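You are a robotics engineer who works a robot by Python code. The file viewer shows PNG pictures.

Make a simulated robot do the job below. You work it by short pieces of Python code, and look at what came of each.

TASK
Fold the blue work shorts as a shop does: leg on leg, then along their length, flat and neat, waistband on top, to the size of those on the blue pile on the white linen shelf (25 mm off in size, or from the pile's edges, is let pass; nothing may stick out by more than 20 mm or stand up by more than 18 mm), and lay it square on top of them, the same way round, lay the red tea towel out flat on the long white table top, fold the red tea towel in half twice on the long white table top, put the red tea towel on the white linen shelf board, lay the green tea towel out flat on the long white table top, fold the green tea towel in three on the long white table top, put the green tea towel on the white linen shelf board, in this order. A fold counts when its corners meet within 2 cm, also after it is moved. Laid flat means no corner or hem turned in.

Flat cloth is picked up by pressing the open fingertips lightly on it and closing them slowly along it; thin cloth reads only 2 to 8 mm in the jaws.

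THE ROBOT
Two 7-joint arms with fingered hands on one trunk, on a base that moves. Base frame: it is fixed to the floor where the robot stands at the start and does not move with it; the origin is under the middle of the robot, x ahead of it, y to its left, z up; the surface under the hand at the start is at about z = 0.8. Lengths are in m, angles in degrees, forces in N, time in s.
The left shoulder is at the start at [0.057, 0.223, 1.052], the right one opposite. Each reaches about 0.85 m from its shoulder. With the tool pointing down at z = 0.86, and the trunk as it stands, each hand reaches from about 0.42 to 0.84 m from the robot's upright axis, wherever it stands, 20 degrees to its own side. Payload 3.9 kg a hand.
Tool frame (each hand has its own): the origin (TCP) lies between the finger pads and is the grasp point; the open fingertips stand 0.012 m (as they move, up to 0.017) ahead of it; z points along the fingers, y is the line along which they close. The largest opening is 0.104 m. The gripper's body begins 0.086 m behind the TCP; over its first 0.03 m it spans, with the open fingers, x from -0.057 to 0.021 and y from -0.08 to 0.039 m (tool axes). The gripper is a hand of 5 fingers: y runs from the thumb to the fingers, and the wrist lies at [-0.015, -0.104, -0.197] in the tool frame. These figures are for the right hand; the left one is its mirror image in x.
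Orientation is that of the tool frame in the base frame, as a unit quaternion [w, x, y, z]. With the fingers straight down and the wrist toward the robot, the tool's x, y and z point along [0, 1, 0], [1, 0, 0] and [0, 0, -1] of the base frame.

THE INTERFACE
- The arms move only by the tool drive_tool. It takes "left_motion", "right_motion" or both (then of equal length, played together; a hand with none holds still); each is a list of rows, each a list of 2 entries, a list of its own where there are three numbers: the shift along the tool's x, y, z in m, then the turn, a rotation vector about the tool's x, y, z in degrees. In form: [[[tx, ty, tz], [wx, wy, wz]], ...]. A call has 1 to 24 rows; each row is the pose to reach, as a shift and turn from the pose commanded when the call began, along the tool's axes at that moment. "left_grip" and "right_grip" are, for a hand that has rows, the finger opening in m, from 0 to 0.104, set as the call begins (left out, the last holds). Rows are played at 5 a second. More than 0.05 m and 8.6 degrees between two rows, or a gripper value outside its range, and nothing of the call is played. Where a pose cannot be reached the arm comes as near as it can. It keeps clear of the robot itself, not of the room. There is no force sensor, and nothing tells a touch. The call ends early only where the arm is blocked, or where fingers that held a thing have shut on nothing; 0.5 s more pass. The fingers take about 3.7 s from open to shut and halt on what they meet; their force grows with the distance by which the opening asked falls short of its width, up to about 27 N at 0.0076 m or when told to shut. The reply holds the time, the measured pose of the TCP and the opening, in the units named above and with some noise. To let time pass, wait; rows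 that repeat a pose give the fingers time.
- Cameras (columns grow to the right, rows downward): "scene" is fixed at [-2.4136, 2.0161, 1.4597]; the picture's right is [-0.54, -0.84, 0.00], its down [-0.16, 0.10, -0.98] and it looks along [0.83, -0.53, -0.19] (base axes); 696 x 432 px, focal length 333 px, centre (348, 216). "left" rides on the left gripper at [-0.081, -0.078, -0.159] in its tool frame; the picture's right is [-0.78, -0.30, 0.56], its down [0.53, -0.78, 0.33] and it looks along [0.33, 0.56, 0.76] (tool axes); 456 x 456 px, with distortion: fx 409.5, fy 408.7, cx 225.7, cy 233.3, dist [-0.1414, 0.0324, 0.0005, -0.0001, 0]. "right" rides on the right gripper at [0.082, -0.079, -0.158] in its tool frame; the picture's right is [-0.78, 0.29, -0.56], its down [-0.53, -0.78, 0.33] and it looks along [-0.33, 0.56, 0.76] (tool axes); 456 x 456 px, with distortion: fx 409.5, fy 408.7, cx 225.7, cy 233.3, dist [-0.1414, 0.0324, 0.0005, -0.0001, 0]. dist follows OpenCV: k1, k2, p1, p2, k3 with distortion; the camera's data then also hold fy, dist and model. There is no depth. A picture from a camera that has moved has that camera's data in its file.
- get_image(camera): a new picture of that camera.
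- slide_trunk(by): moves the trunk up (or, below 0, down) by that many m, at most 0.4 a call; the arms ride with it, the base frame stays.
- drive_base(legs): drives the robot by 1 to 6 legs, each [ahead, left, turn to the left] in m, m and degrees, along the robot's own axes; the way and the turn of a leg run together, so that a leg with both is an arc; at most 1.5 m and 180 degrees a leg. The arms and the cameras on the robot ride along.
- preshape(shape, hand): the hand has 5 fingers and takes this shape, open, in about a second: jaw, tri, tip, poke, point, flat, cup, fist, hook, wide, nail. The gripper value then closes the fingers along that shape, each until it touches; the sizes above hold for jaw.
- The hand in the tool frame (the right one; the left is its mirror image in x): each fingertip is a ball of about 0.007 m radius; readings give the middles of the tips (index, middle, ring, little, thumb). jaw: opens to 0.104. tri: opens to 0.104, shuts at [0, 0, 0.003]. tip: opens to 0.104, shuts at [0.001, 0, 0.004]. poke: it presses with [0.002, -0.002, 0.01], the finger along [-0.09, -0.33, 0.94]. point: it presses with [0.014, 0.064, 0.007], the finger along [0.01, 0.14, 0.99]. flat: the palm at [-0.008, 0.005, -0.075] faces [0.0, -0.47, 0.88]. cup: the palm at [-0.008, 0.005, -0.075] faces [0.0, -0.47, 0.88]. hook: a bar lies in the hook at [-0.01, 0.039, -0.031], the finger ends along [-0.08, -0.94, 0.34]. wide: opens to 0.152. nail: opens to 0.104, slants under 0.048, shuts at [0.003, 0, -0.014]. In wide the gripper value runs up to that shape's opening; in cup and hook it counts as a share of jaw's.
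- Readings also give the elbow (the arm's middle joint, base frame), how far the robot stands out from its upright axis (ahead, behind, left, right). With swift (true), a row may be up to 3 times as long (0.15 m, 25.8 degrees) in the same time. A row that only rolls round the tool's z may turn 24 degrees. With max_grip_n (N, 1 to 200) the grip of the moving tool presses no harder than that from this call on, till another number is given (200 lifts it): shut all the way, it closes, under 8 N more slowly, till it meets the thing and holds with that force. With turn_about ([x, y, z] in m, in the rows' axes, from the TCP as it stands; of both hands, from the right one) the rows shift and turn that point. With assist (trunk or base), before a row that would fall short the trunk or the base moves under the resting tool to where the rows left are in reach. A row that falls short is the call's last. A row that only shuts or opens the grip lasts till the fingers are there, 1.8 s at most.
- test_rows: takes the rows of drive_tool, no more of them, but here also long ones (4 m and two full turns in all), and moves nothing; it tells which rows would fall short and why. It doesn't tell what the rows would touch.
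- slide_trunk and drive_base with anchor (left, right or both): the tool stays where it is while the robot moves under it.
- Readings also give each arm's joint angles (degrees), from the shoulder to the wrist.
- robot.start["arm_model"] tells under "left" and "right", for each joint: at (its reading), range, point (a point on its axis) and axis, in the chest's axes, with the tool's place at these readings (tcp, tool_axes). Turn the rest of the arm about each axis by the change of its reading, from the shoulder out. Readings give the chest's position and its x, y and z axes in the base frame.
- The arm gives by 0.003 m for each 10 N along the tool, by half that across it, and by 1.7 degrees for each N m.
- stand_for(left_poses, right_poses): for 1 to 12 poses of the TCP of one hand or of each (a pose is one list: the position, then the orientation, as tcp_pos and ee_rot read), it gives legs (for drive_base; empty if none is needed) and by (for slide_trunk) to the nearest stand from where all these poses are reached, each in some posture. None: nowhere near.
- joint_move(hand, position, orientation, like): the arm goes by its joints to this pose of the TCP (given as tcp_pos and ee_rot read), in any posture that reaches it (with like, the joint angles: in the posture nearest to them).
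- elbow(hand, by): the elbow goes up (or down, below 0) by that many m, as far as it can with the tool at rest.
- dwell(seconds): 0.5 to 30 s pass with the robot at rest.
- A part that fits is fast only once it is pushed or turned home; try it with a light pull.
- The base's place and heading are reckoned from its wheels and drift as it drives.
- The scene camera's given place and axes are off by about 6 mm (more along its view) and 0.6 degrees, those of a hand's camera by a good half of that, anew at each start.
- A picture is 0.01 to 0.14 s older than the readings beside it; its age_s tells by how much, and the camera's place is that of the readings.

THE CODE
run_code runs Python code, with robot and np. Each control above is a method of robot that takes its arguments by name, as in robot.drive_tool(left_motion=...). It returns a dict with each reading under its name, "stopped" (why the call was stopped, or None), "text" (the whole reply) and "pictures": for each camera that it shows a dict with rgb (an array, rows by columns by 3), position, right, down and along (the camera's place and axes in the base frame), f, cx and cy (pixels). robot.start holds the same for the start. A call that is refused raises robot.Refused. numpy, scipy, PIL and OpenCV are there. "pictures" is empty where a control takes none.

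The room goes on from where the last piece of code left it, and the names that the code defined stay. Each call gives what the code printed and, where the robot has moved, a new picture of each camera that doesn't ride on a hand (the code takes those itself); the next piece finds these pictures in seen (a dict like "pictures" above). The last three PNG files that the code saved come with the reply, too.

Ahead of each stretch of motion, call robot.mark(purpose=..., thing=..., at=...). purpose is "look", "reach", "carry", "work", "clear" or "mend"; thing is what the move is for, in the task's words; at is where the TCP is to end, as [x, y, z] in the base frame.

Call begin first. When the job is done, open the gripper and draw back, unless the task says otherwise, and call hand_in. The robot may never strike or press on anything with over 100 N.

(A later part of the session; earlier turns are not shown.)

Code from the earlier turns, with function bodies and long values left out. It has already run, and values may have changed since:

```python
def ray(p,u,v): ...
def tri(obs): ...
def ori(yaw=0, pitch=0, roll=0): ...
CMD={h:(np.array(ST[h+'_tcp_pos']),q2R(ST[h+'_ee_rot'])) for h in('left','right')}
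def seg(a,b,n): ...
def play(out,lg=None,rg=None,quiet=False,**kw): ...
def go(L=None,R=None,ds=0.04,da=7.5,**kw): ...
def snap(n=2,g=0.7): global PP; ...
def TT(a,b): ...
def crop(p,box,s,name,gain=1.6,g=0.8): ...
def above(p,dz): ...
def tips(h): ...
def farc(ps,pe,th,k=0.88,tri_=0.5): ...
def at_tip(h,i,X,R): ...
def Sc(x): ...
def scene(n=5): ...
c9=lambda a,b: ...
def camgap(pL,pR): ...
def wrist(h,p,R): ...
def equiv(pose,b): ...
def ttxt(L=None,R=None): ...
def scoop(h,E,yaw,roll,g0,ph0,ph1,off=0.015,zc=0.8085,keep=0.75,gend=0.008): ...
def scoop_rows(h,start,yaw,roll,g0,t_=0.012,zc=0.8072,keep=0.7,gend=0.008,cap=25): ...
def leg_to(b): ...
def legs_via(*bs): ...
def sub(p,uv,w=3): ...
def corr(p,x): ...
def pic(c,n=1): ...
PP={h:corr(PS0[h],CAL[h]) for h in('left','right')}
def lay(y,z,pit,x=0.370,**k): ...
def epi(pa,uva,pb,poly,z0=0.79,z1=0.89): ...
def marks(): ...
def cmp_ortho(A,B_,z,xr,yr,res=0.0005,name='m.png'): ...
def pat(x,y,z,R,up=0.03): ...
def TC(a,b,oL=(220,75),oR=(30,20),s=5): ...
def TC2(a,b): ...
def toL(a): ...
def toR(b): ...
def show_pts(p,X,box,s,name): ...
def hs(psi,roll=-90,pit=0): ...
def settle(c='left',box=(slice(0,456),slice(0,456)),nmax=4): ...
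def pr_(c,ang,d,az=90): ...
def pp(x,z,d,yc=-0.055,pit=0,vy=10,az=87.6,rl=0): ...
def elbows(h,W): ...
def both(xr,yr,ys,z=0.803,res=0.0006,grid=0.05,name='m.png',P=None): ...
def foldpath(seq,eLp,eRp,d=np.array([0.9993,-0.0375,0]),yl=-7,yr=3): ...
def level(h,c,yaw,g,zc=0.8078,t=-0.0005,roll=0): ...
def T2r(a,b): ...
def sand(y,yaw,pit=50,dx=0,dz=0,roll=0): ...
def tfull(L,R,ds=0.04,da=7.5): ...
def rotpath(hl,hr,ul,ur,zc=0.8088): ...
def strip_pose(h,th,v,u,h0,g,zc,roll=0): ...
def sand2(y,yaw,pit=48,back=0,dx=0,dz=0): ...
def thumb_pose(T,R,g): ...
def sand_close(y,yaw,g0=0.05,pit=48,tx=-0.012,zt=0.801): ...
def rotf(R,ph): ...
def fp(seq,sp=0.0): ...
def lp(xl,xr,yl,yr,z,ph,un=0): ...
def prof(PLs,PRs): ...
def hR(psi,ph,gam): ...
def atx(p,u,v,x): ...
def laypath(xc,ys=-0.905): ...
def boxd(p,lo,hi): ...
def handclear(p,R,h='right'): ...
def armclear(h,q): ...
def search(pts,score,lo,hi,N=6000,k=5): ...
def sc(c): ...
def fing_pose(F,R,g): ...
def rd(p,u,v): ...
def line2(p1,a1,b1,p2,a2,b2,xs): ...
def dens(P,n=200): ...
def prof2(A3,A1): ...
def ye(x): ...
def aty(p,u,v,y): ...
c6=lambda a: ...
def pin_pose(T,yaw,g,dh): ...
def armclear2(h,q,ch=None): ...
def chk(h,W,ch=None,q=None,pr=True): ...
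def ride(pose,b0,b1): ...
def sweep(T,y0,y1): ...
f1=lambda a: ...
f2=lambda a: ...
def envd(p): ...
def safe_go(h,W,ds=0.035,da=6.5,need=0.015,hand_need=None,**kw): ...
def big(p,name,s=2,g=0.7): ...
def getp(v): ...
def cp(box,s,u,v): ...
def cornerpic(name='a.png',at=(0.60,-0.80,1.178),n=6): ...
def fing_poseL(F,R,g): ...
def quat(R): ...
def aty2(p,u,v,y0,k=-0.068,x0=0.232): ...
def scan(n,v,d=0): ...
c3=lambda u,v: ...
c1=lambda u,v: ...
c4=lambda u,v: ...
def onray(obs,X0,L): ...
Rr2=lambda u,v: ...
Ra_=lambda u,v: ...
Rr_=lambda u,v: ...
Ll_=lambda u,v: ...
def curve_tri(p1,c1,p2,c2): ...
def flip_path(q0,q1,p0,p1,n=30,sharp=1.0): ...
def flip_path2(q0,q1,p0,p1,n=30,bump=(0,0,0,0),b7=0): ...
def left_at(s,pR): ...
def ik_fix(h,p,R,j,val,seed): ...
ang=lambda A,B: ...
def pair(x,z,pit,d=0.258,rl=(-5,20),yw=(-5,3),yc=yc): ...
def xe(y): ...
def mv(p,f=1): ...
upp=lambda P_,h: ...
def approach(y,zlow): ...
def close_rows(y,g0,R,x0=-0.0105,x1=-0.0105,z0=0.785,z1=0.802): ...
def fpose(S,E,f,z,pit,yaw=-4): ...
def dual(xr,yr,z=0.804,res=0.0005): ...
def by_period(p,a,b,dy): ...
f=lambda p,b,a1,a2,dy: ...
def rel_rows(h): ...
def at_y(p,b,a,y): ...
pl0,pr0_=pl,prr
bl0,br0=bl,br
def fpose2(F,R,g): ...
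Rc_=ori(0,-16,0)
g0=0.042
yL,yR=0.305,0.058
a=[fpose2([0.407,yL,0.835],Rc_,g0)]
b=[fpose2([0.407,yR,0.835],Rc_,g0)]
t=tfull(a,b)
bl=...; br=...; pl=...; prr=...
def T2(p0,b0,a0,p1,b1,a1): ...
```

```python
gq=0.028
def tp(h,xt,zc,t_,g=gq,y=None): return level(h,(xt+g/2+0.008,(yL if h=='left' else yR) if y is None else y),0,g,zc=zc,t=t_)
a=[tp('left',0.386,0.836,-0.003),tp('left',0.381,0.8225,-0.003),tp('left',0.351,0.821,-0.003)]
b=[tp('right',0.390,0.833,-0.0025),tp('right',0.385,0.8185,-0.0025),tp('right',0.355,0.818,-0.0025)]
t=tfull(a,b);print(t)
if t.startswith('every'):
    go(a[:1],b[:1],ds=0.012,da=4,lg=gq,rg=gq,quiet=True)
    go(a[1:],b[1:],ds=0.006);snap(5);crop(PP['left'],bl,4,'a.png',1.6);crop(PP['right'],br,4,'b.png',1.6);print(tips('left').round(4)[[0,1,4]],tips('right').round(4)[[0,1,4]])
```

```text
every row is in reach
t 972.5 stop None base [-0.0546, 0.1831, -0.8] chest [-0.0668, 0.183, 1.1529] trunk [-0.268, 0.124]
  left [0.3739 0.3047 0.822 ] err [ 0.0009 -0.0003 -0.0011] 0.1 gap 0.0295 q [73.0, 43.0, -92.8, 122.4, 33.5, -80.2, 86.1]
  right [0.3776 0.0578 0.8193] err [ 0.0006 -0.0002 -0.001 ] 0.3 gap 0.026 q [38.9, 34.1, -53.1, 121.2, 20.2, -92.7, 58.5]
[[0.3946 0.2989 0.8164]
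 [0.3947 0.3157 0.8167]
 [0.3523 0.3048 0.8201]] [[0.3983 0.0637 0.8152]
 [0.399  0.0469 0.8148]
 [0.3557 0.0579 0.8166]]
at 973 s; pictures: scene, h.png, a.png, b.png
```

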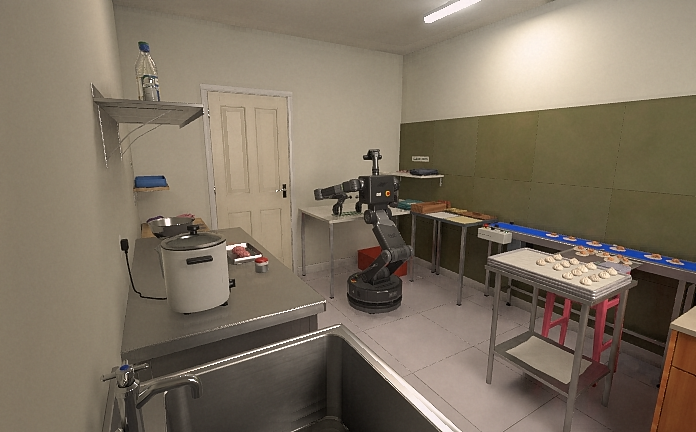

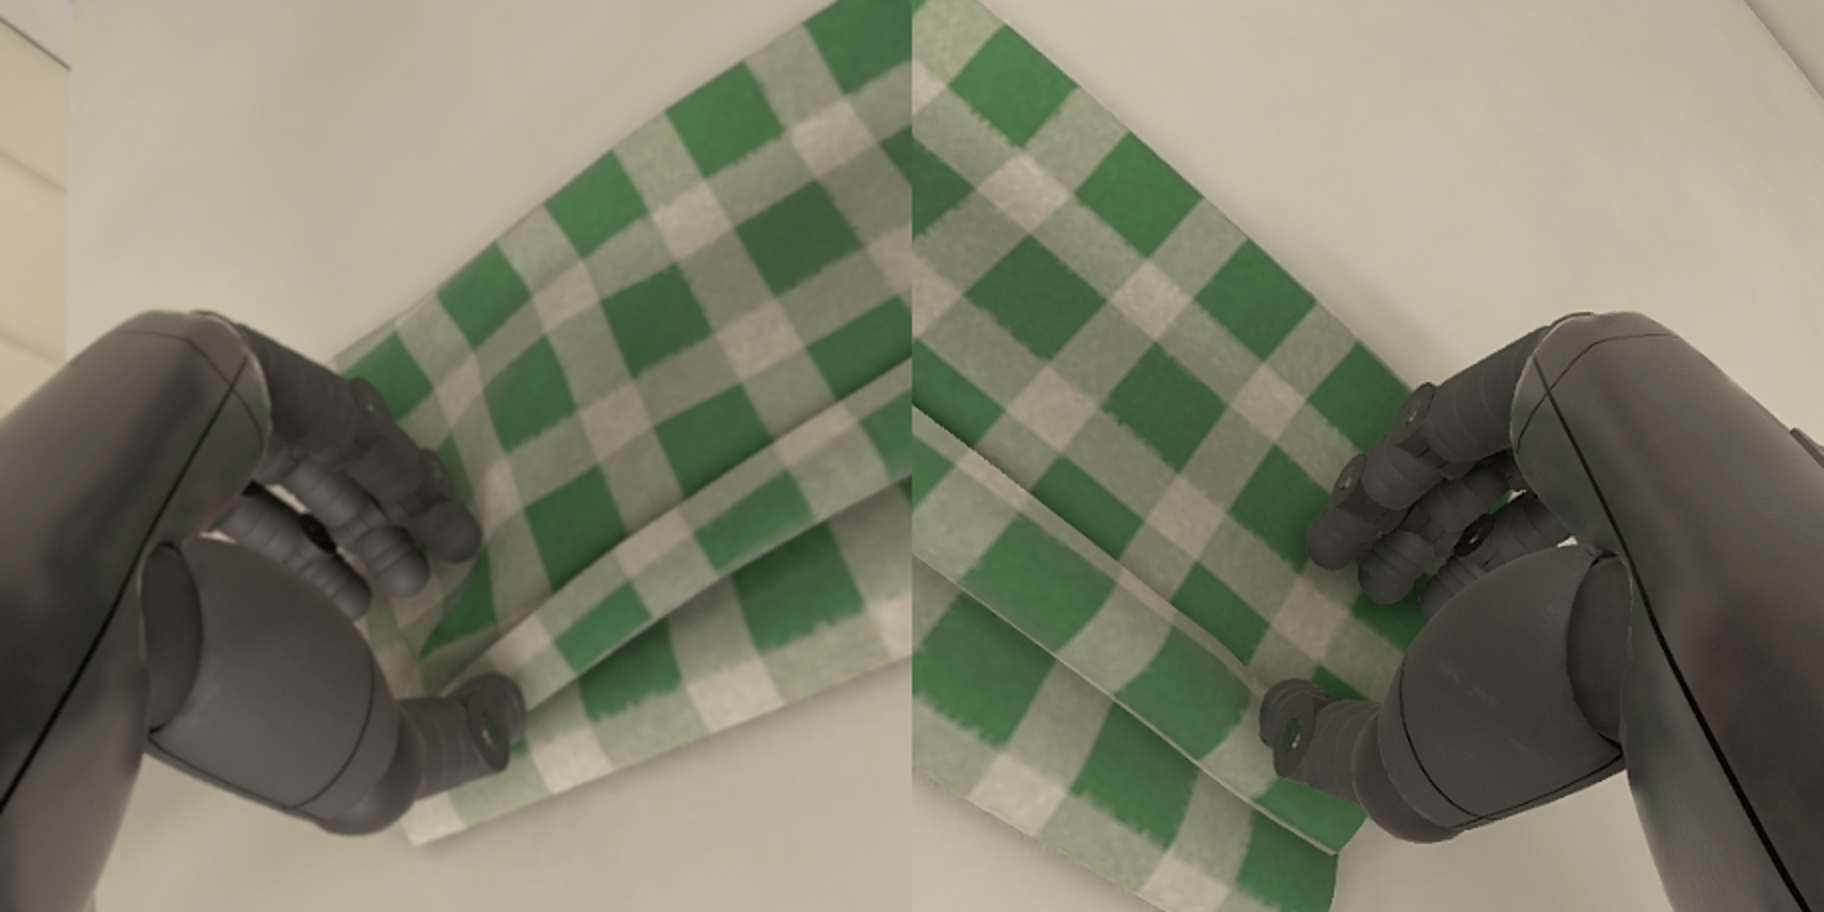

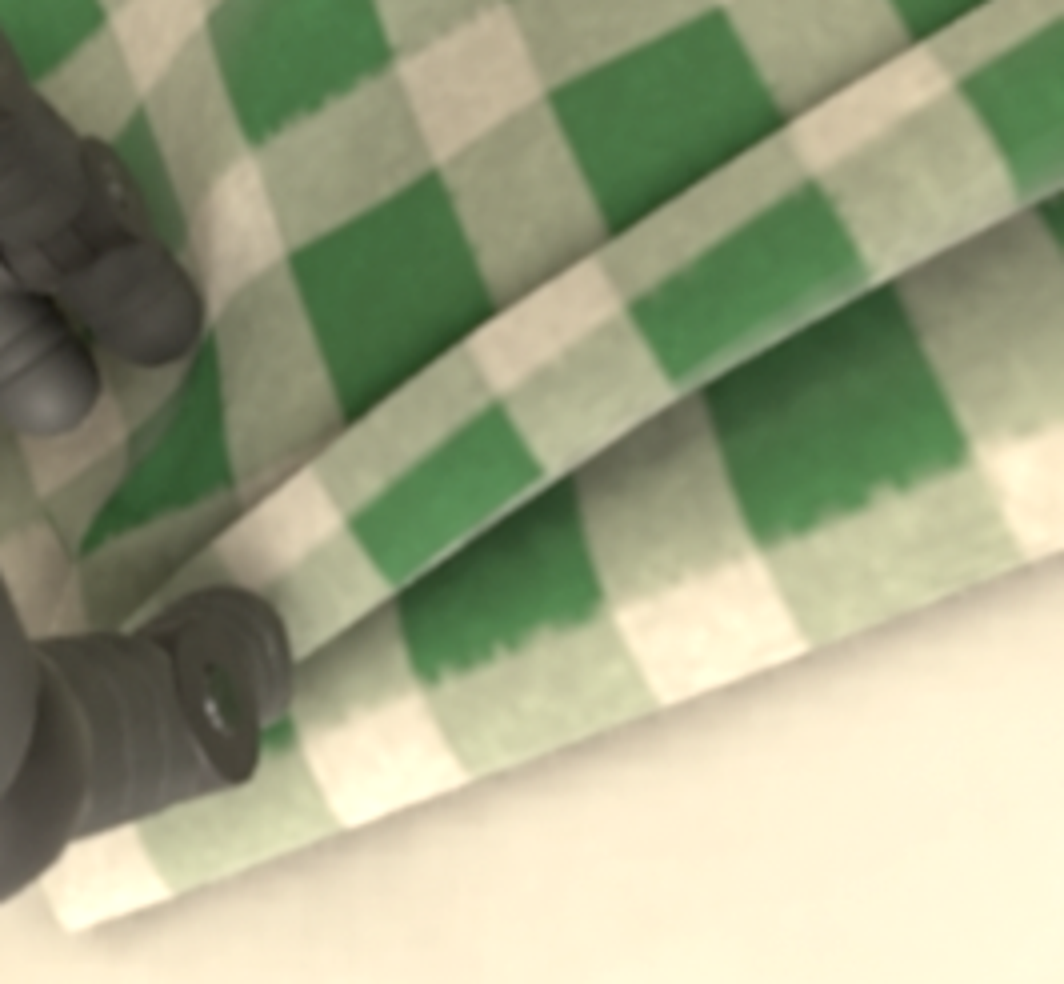

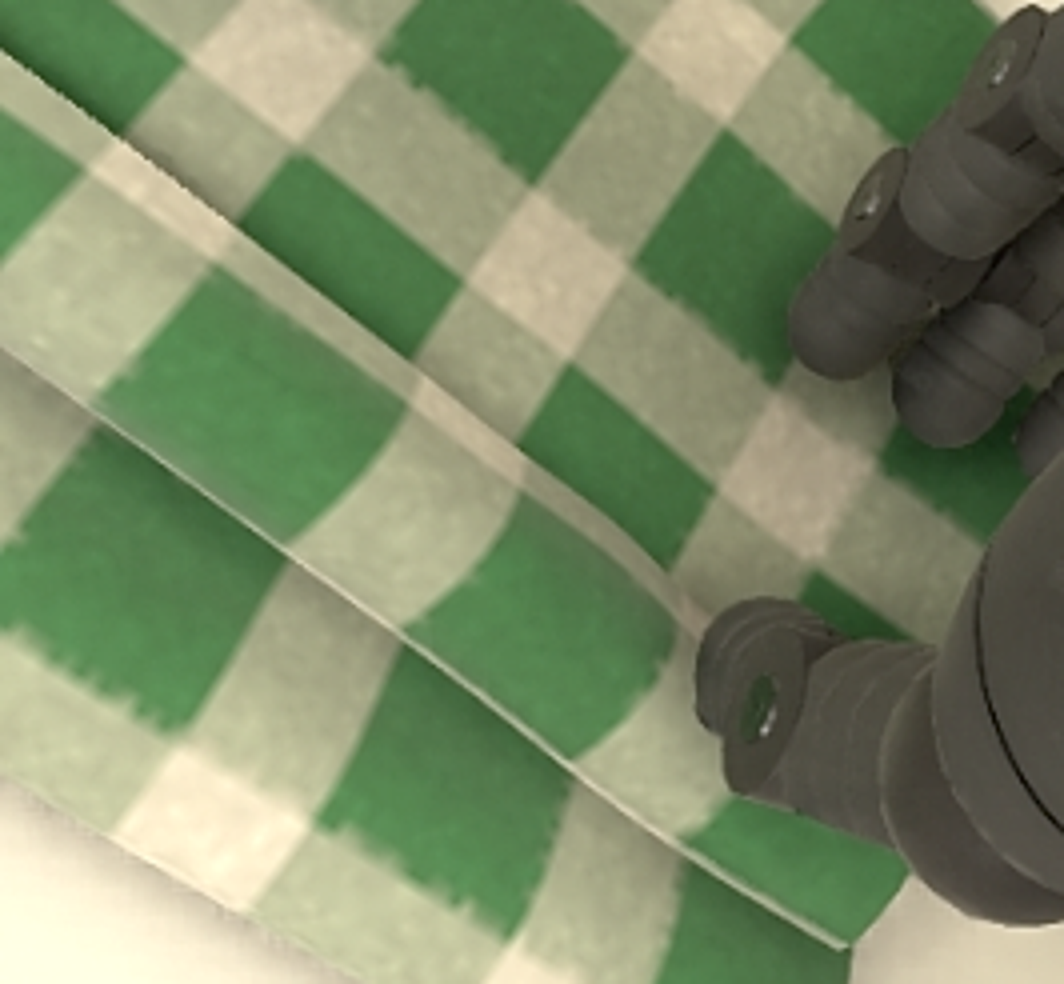

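```python
pl=PP['left'];prr=PP['right'];dual((0.28,0.52),(-0.02,0.40),z=0.807)
for y in(0.283,0.286,0.289): print('L edge',at_y(pl,bl,(310,467),y),'.006',at_y(pl,bl,(350,520),y),'flap',at_y(pl,bl,(290,257),y))
print(f(pl,bl,(310,467),(590,257),-0.039),f(pl,bl,(350,520),(628,308),-0.039),f(pl,bl,(290,257),(550,97),-0.039),f(pl,bl,(400,585),(680,387),-0.039))
print('R',f(prr,br,(118,138),(420,372),-0.039),f(prr,br,(300,155),(570,365),-0.039),f(prr,br,(220,268),(520,487),-0.039))
```

```text
L edge [0.3604 0.283  0.8263] .006 [0.3548 0.283  0.8217] flap [0.3953 0.283  0.8038]
L edge [0.3635 0.286  0.8187] .006 [0.3575 0.286  0.8138] flap [0.4   0.286 0.795]
L edge [0.3665 0.289  0.811 ] .006 [0.3603 0.289  0.8059] flap [0.4048 0.289  0.7862]
(array([0.3633, 0.2858, 0.8192]), array([0.3666, 0.2471, 0.8207])) (array([0.3569, 0.2853, 0.8155]), array([0.361 , 0.2468, 0.8171])) (array([0.3963, 0.2836, 0.8019]), array([0.3953, 0.2447, 0.8014])) (array([0.3502, 0.2861, 0.8071]), array([0.3536, 0.2474, 0.8082]))
R (array([0.368 , 0.1441, 0.814 ]), array([0.3635, 0.1057, 0.8124])) (array([0.3802, 0.1277, 0.8061]), array([0.3761, 0.0892, 0.8043])) (array([0.3621, 0.1288, 0.813 ]), array([0.3582, 0.0902, 0.8116]))
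at 973 s; pictures: m.png
```

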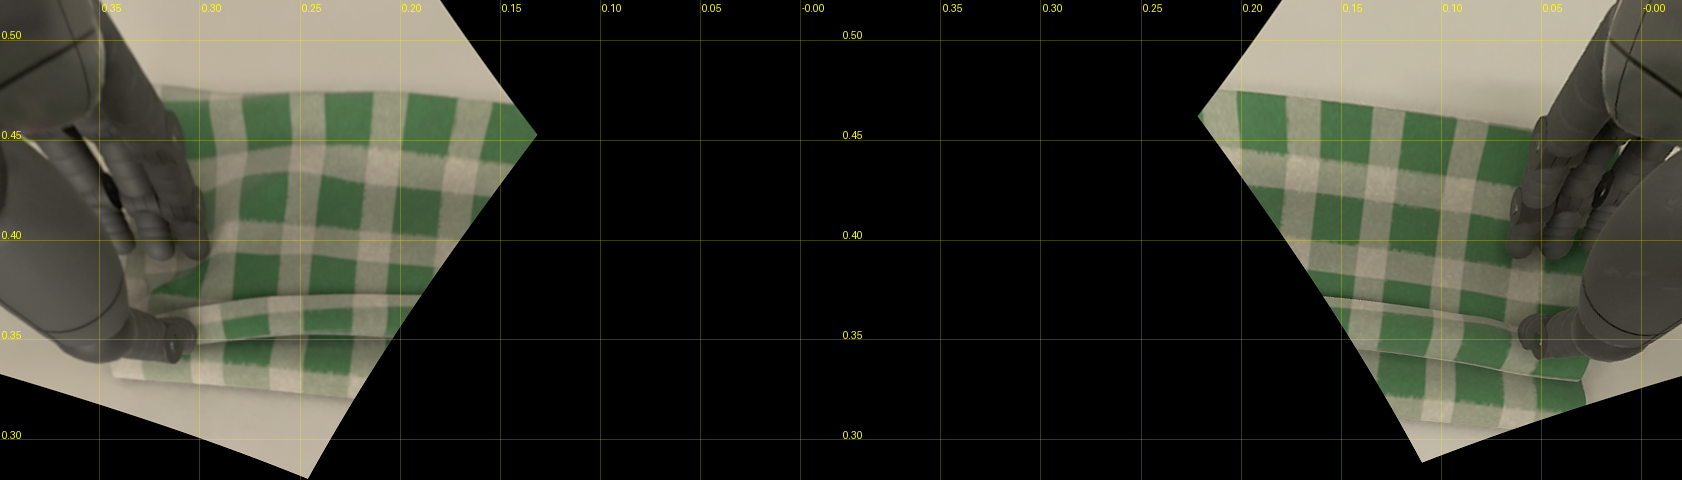

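```python
rows=[];gs_=[0.0235,0.018,0.0125,0.007,0.002,0.001,0.001]
for i,g in enumerate(gs_):
    f_=min((i+1)/5,1);rows.append(level('left',(0.351-0.008*f_+g/2+0.008,yL),0,g,zc=0.821+0.001*f_,t=-0.003*(g+0.015)/0.043-0.0005))
for r_ in rows: print(r_[0].round(4),np.degrees(np.arcsin(r_[1][2,1])).round(1))
pR_=CMD['right'];rr_=seg(pR_,(pR_[0]+[0.002,0,0.018],pR_[1]),3)+[(pR_[0]+[0.002,0,0.018],pR_[1])]*4
play({'left':rows,'right':rr_},lg=0.0,max_grip_n=20)
go([(CMD['left'][0]+[0.002,0,0.014],ori(-3,10,0))],None,ds=0.007,da=5);snap(5);crop(PP['left'],bl,4,'a.png',1.6);crop(PP['right'],br,4,'b.png',1.6)
```

```text
[0.3692 0.305  0.8232] -3.0
[0.3648 0.305  0.8236] -2.8
[0.3604 0.305  0.824 ] -2.5
[0.3561 0.305  0.8244] -2.2
[0.352  0.305  0.8247] -1.6
[0.3515 0.305  0.8248] -1.5
[0.3515 0.305  0.8248] -1.5
t 974.5 stop None base [-0.0546, 0.1831, -0.8] chest [-0.0668, 0.183, 1.1529] trunk [-0.268, 0.124]
  left [0.3518 0.3053 0.8243] err [ 0.0003  0.0003 -0.0005] 0.4 gap 0.0 q [72.7, 44.0, -94.2, 127.0, 31.4, -82.8, 89.1]
  right [0.379  0.058  0.8373] err [ 0.     0.    -0.001] 0.3 gap 0.0262 q [40.7, 33.6, -51.8, 122.3, 22.1, -95.4, 58.0]
t 975.7 stop None base [-0.0546, 0.1831, -0.8] chest [-0.067, 0.1831, 1.1529] trunk [-0.268, 0.124]
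  left [0.3543 0.3048 0.8388] err [ 0.0008 -0.0002  0.    ] 0.2 gap 0.0 q [70.3, 46.2, -96.7, 132.9, 14.9, -83.4, 91.7]
  right [0.3789 0.0581 0.8374] err [-0.0001  0.0001 -0.0009] 0.3 gap 0.0262 q [40.7, 33.6, -51.8, 122.3, 22.1, -95.4, 58.0]
at 976 s; pictures: scene, h.png, a.png, b.png
```

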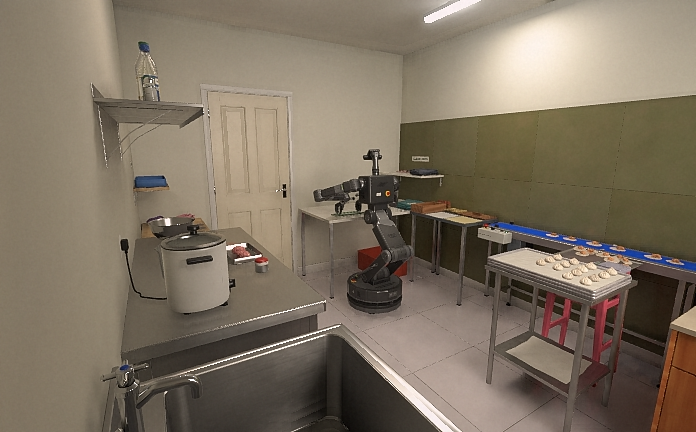

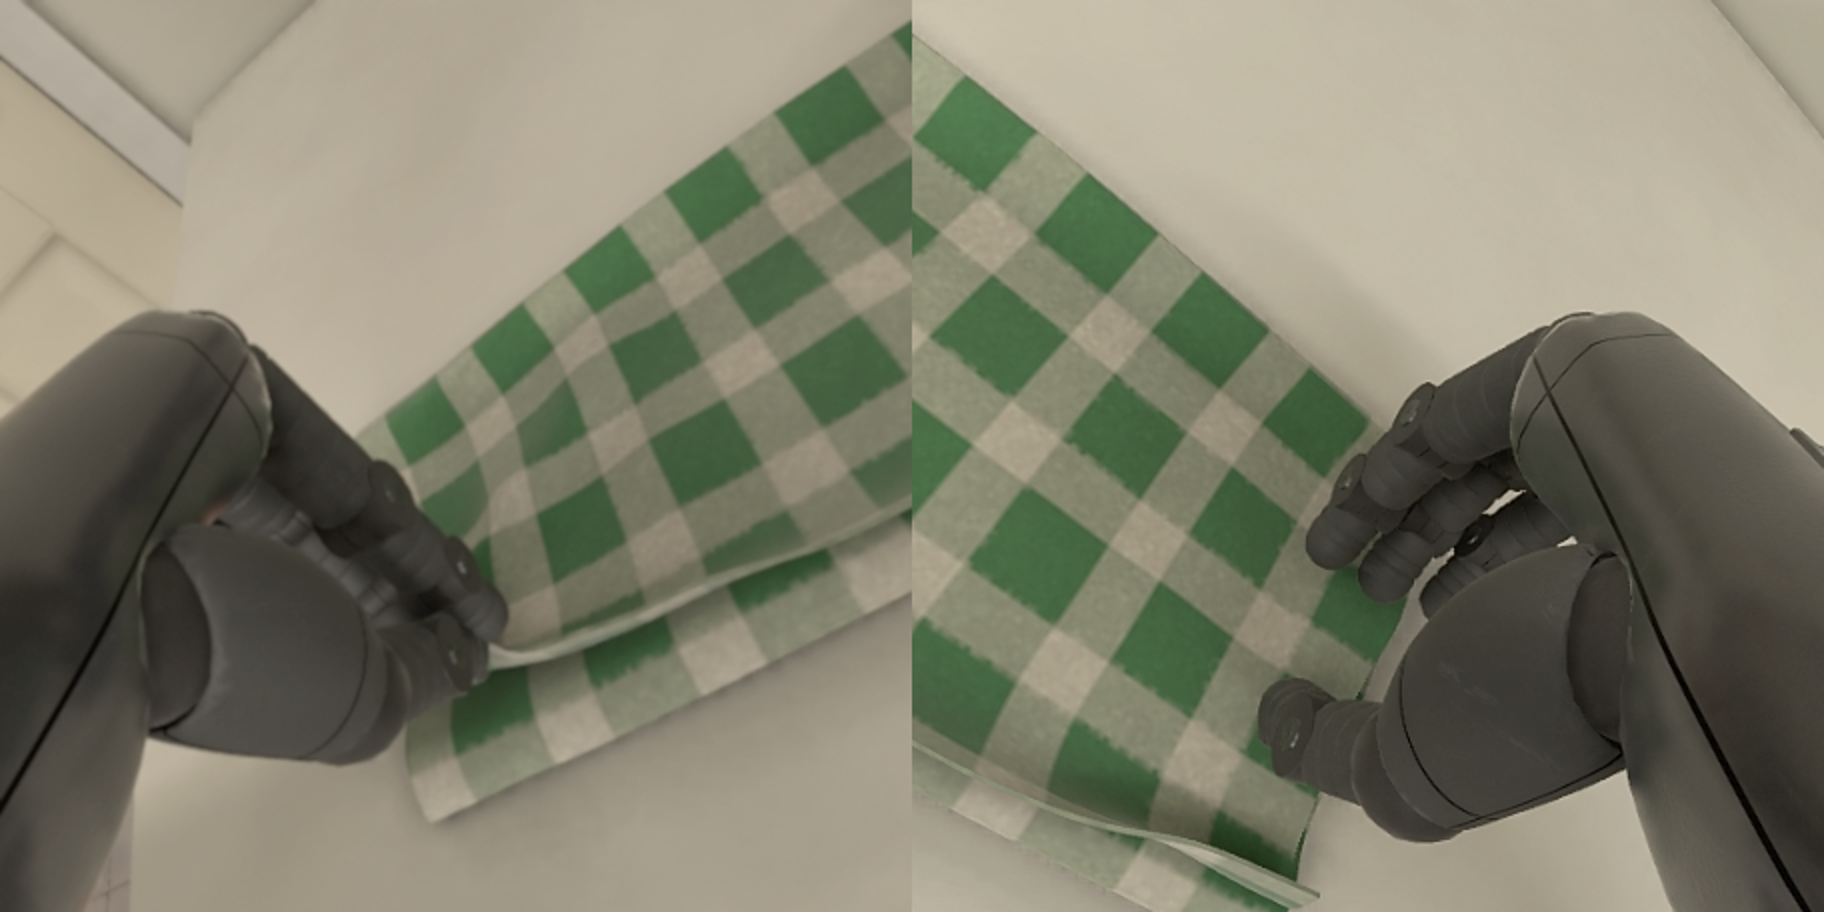

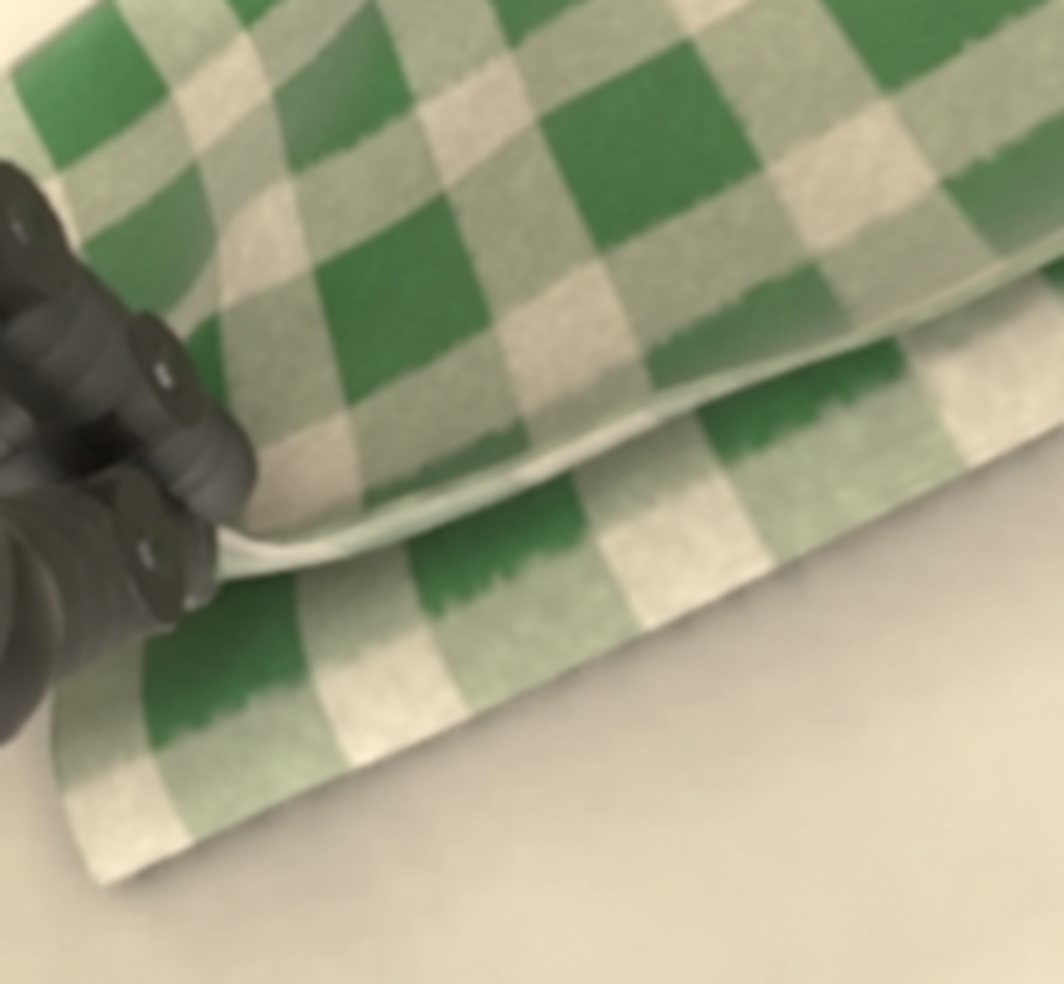

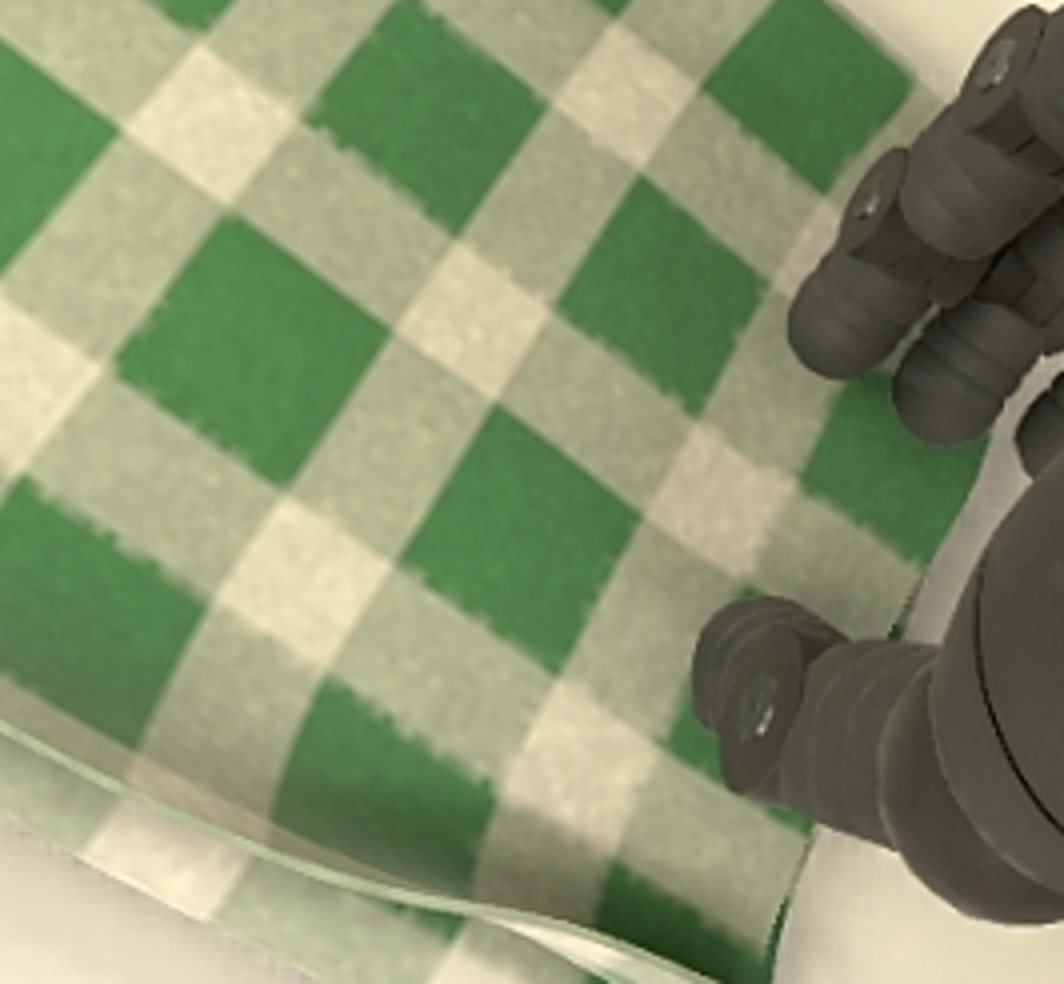

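```python
pr1=PP['right'];br1=br
b=[(np.array([0.352,0.056,0.85]),ori(-6,-3,0)),(np.array([0.327,0.056,0.848]),ori(-8,-3,0))]
t=tfull(None,b);print(t)
if t.startswith('every'):
    go(None,b,ds=0.014,rg=0.036);snap(6);prr=PP['right'];crop(prr,br,4,'b.png',1.6);dual((0.26,0.50),(-0.02,0.40),z=0.807)
```

```text
every row is in reach
t 977.5 stop None base [-0.0546, 0.1831, -0.8] chest [-0.0671, 0.1831, 1.153] trunk [-0.268, 0.124]
  left [0.3542 0.3048 0.8385] err [ 0.0007 -0.0002 -0.0003] 0.1 gap 0.0 q [70.3, 46.2, -96.7, 132.8, 15.0, -83.4, 91.8]
  right [0.3269 0.0559 0.8471] err [-0.0001 -0.0001 -0.0009] 0.3 gap 0.033 q [37.8, 33.1, -52.9, 131.8, 18.4, -107.5, 68.3]
at 977 s; pictures: scene, h.png, b.png, m.png
```

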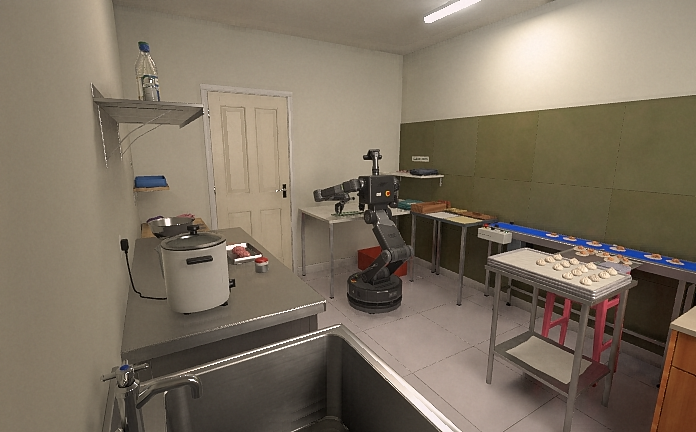

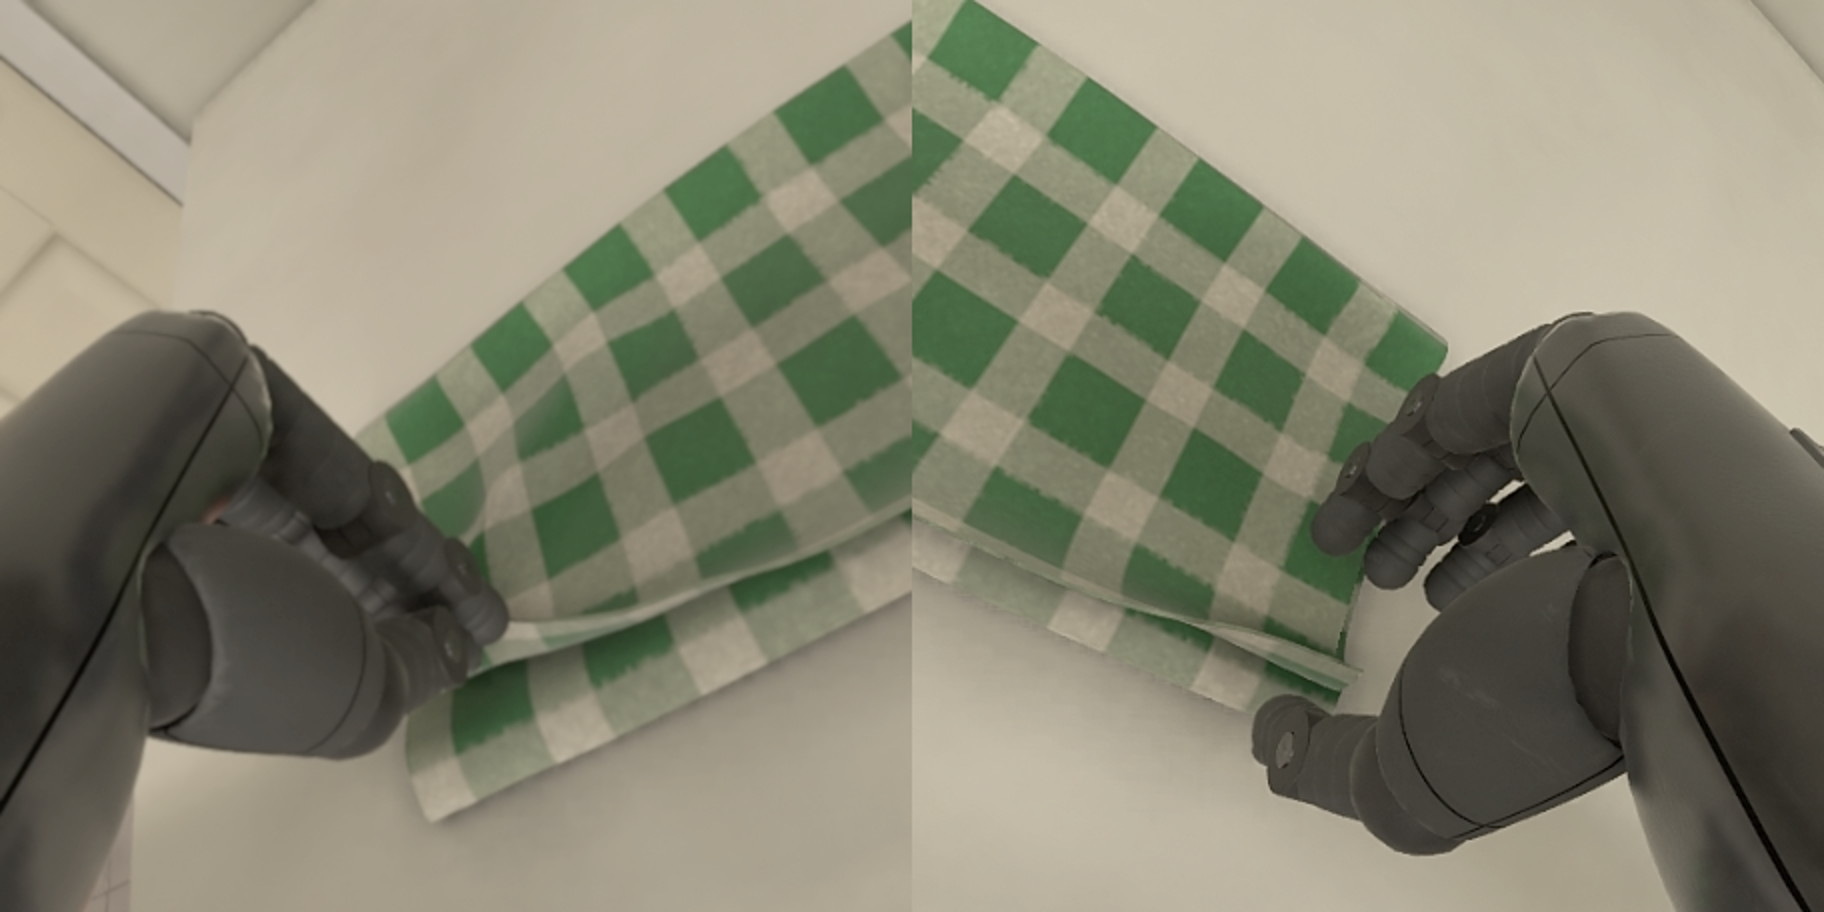

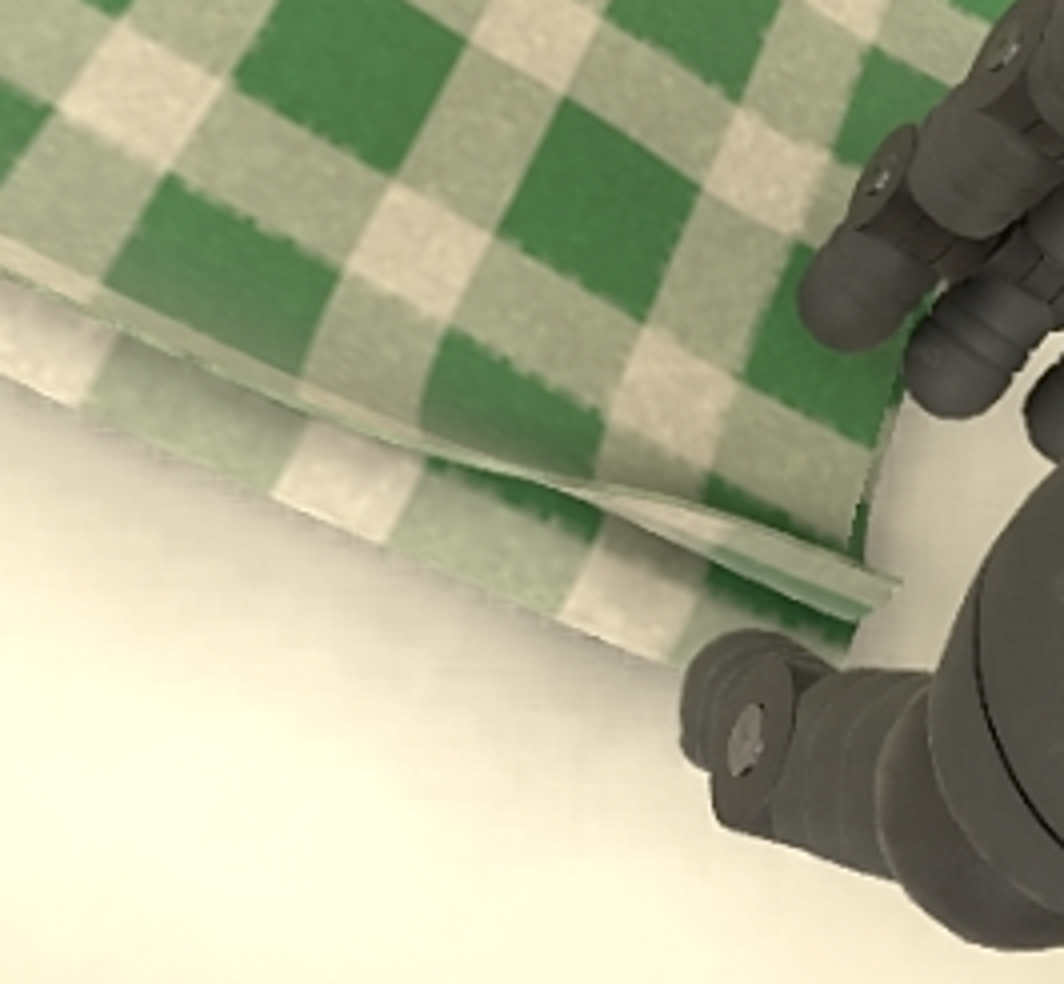

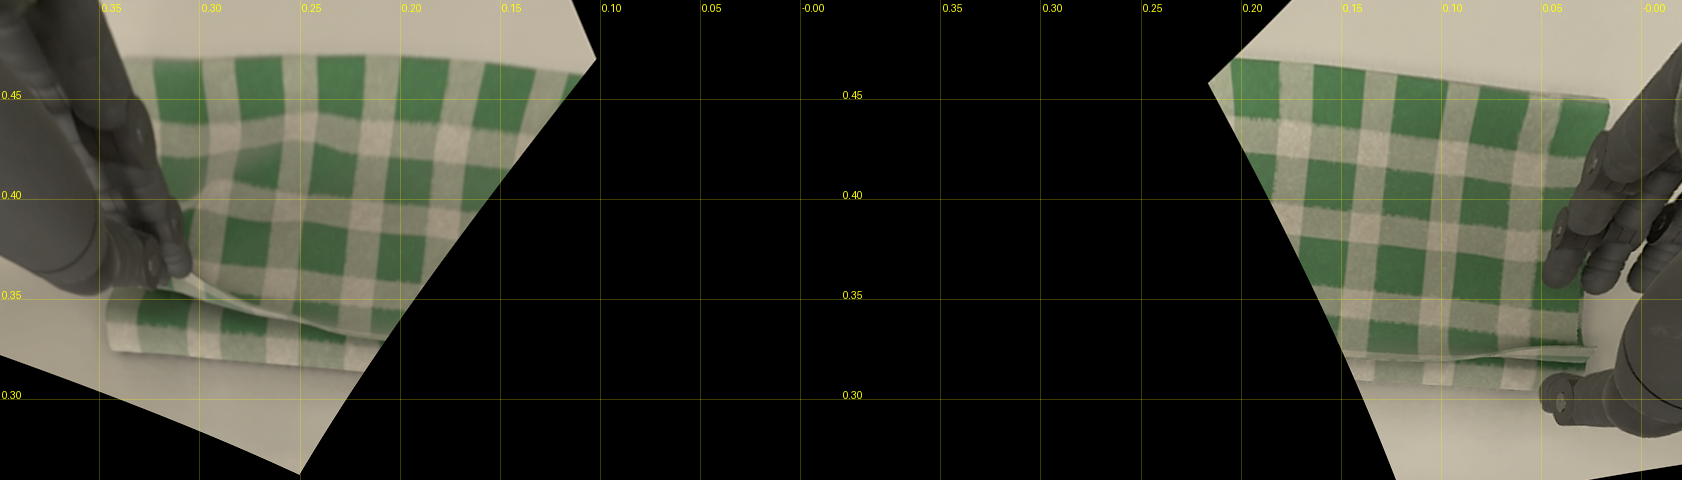

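```python
pl1=PP['left']
a=[(np.array([0.351,0.305,0.85]),ori(-4,8,0)),(np.array([0.345,0.314,0.862]),ori(-6,2,0))]
go(a,None,ds=0.006,lg=0.036);snap(6);pl=PP['left'];crop(pl,bl,4,'a.png',1.6);dual((0.26,0.50),(-0.02,0.40),z=0.807)
print(T2(pr1,(0,0,456,456),(4*(1318-912)/2,4*895/2),prr,br,(903,580)))
```

```text
t 978.9 stop None base [-0.0546, 0.1831, -0.8] chest [-0.0669, 0.1831, 1.1526] trunk [-0.268, 0.124]
  left [0.3452 0.314  0.8613] err [ 0.0002  0.     -0.0007] 0.3 gap 0.036 q [76.6, 49.1, -93.8, 133.6, 31.7, -80.8, 84.8]
  right [0.3272 0.056  0.8472] err [ 0.0002  0.     -0.0008] 0.2 gap 0.033 q [37.9, 33.1, -52.9, 131.8, 18.5, -107.5, 68.2]
([0.3212, 0.0341, 0.8281], 0.0004)
at 979 s; pictures: scene, h.png, a.png, m.png
```

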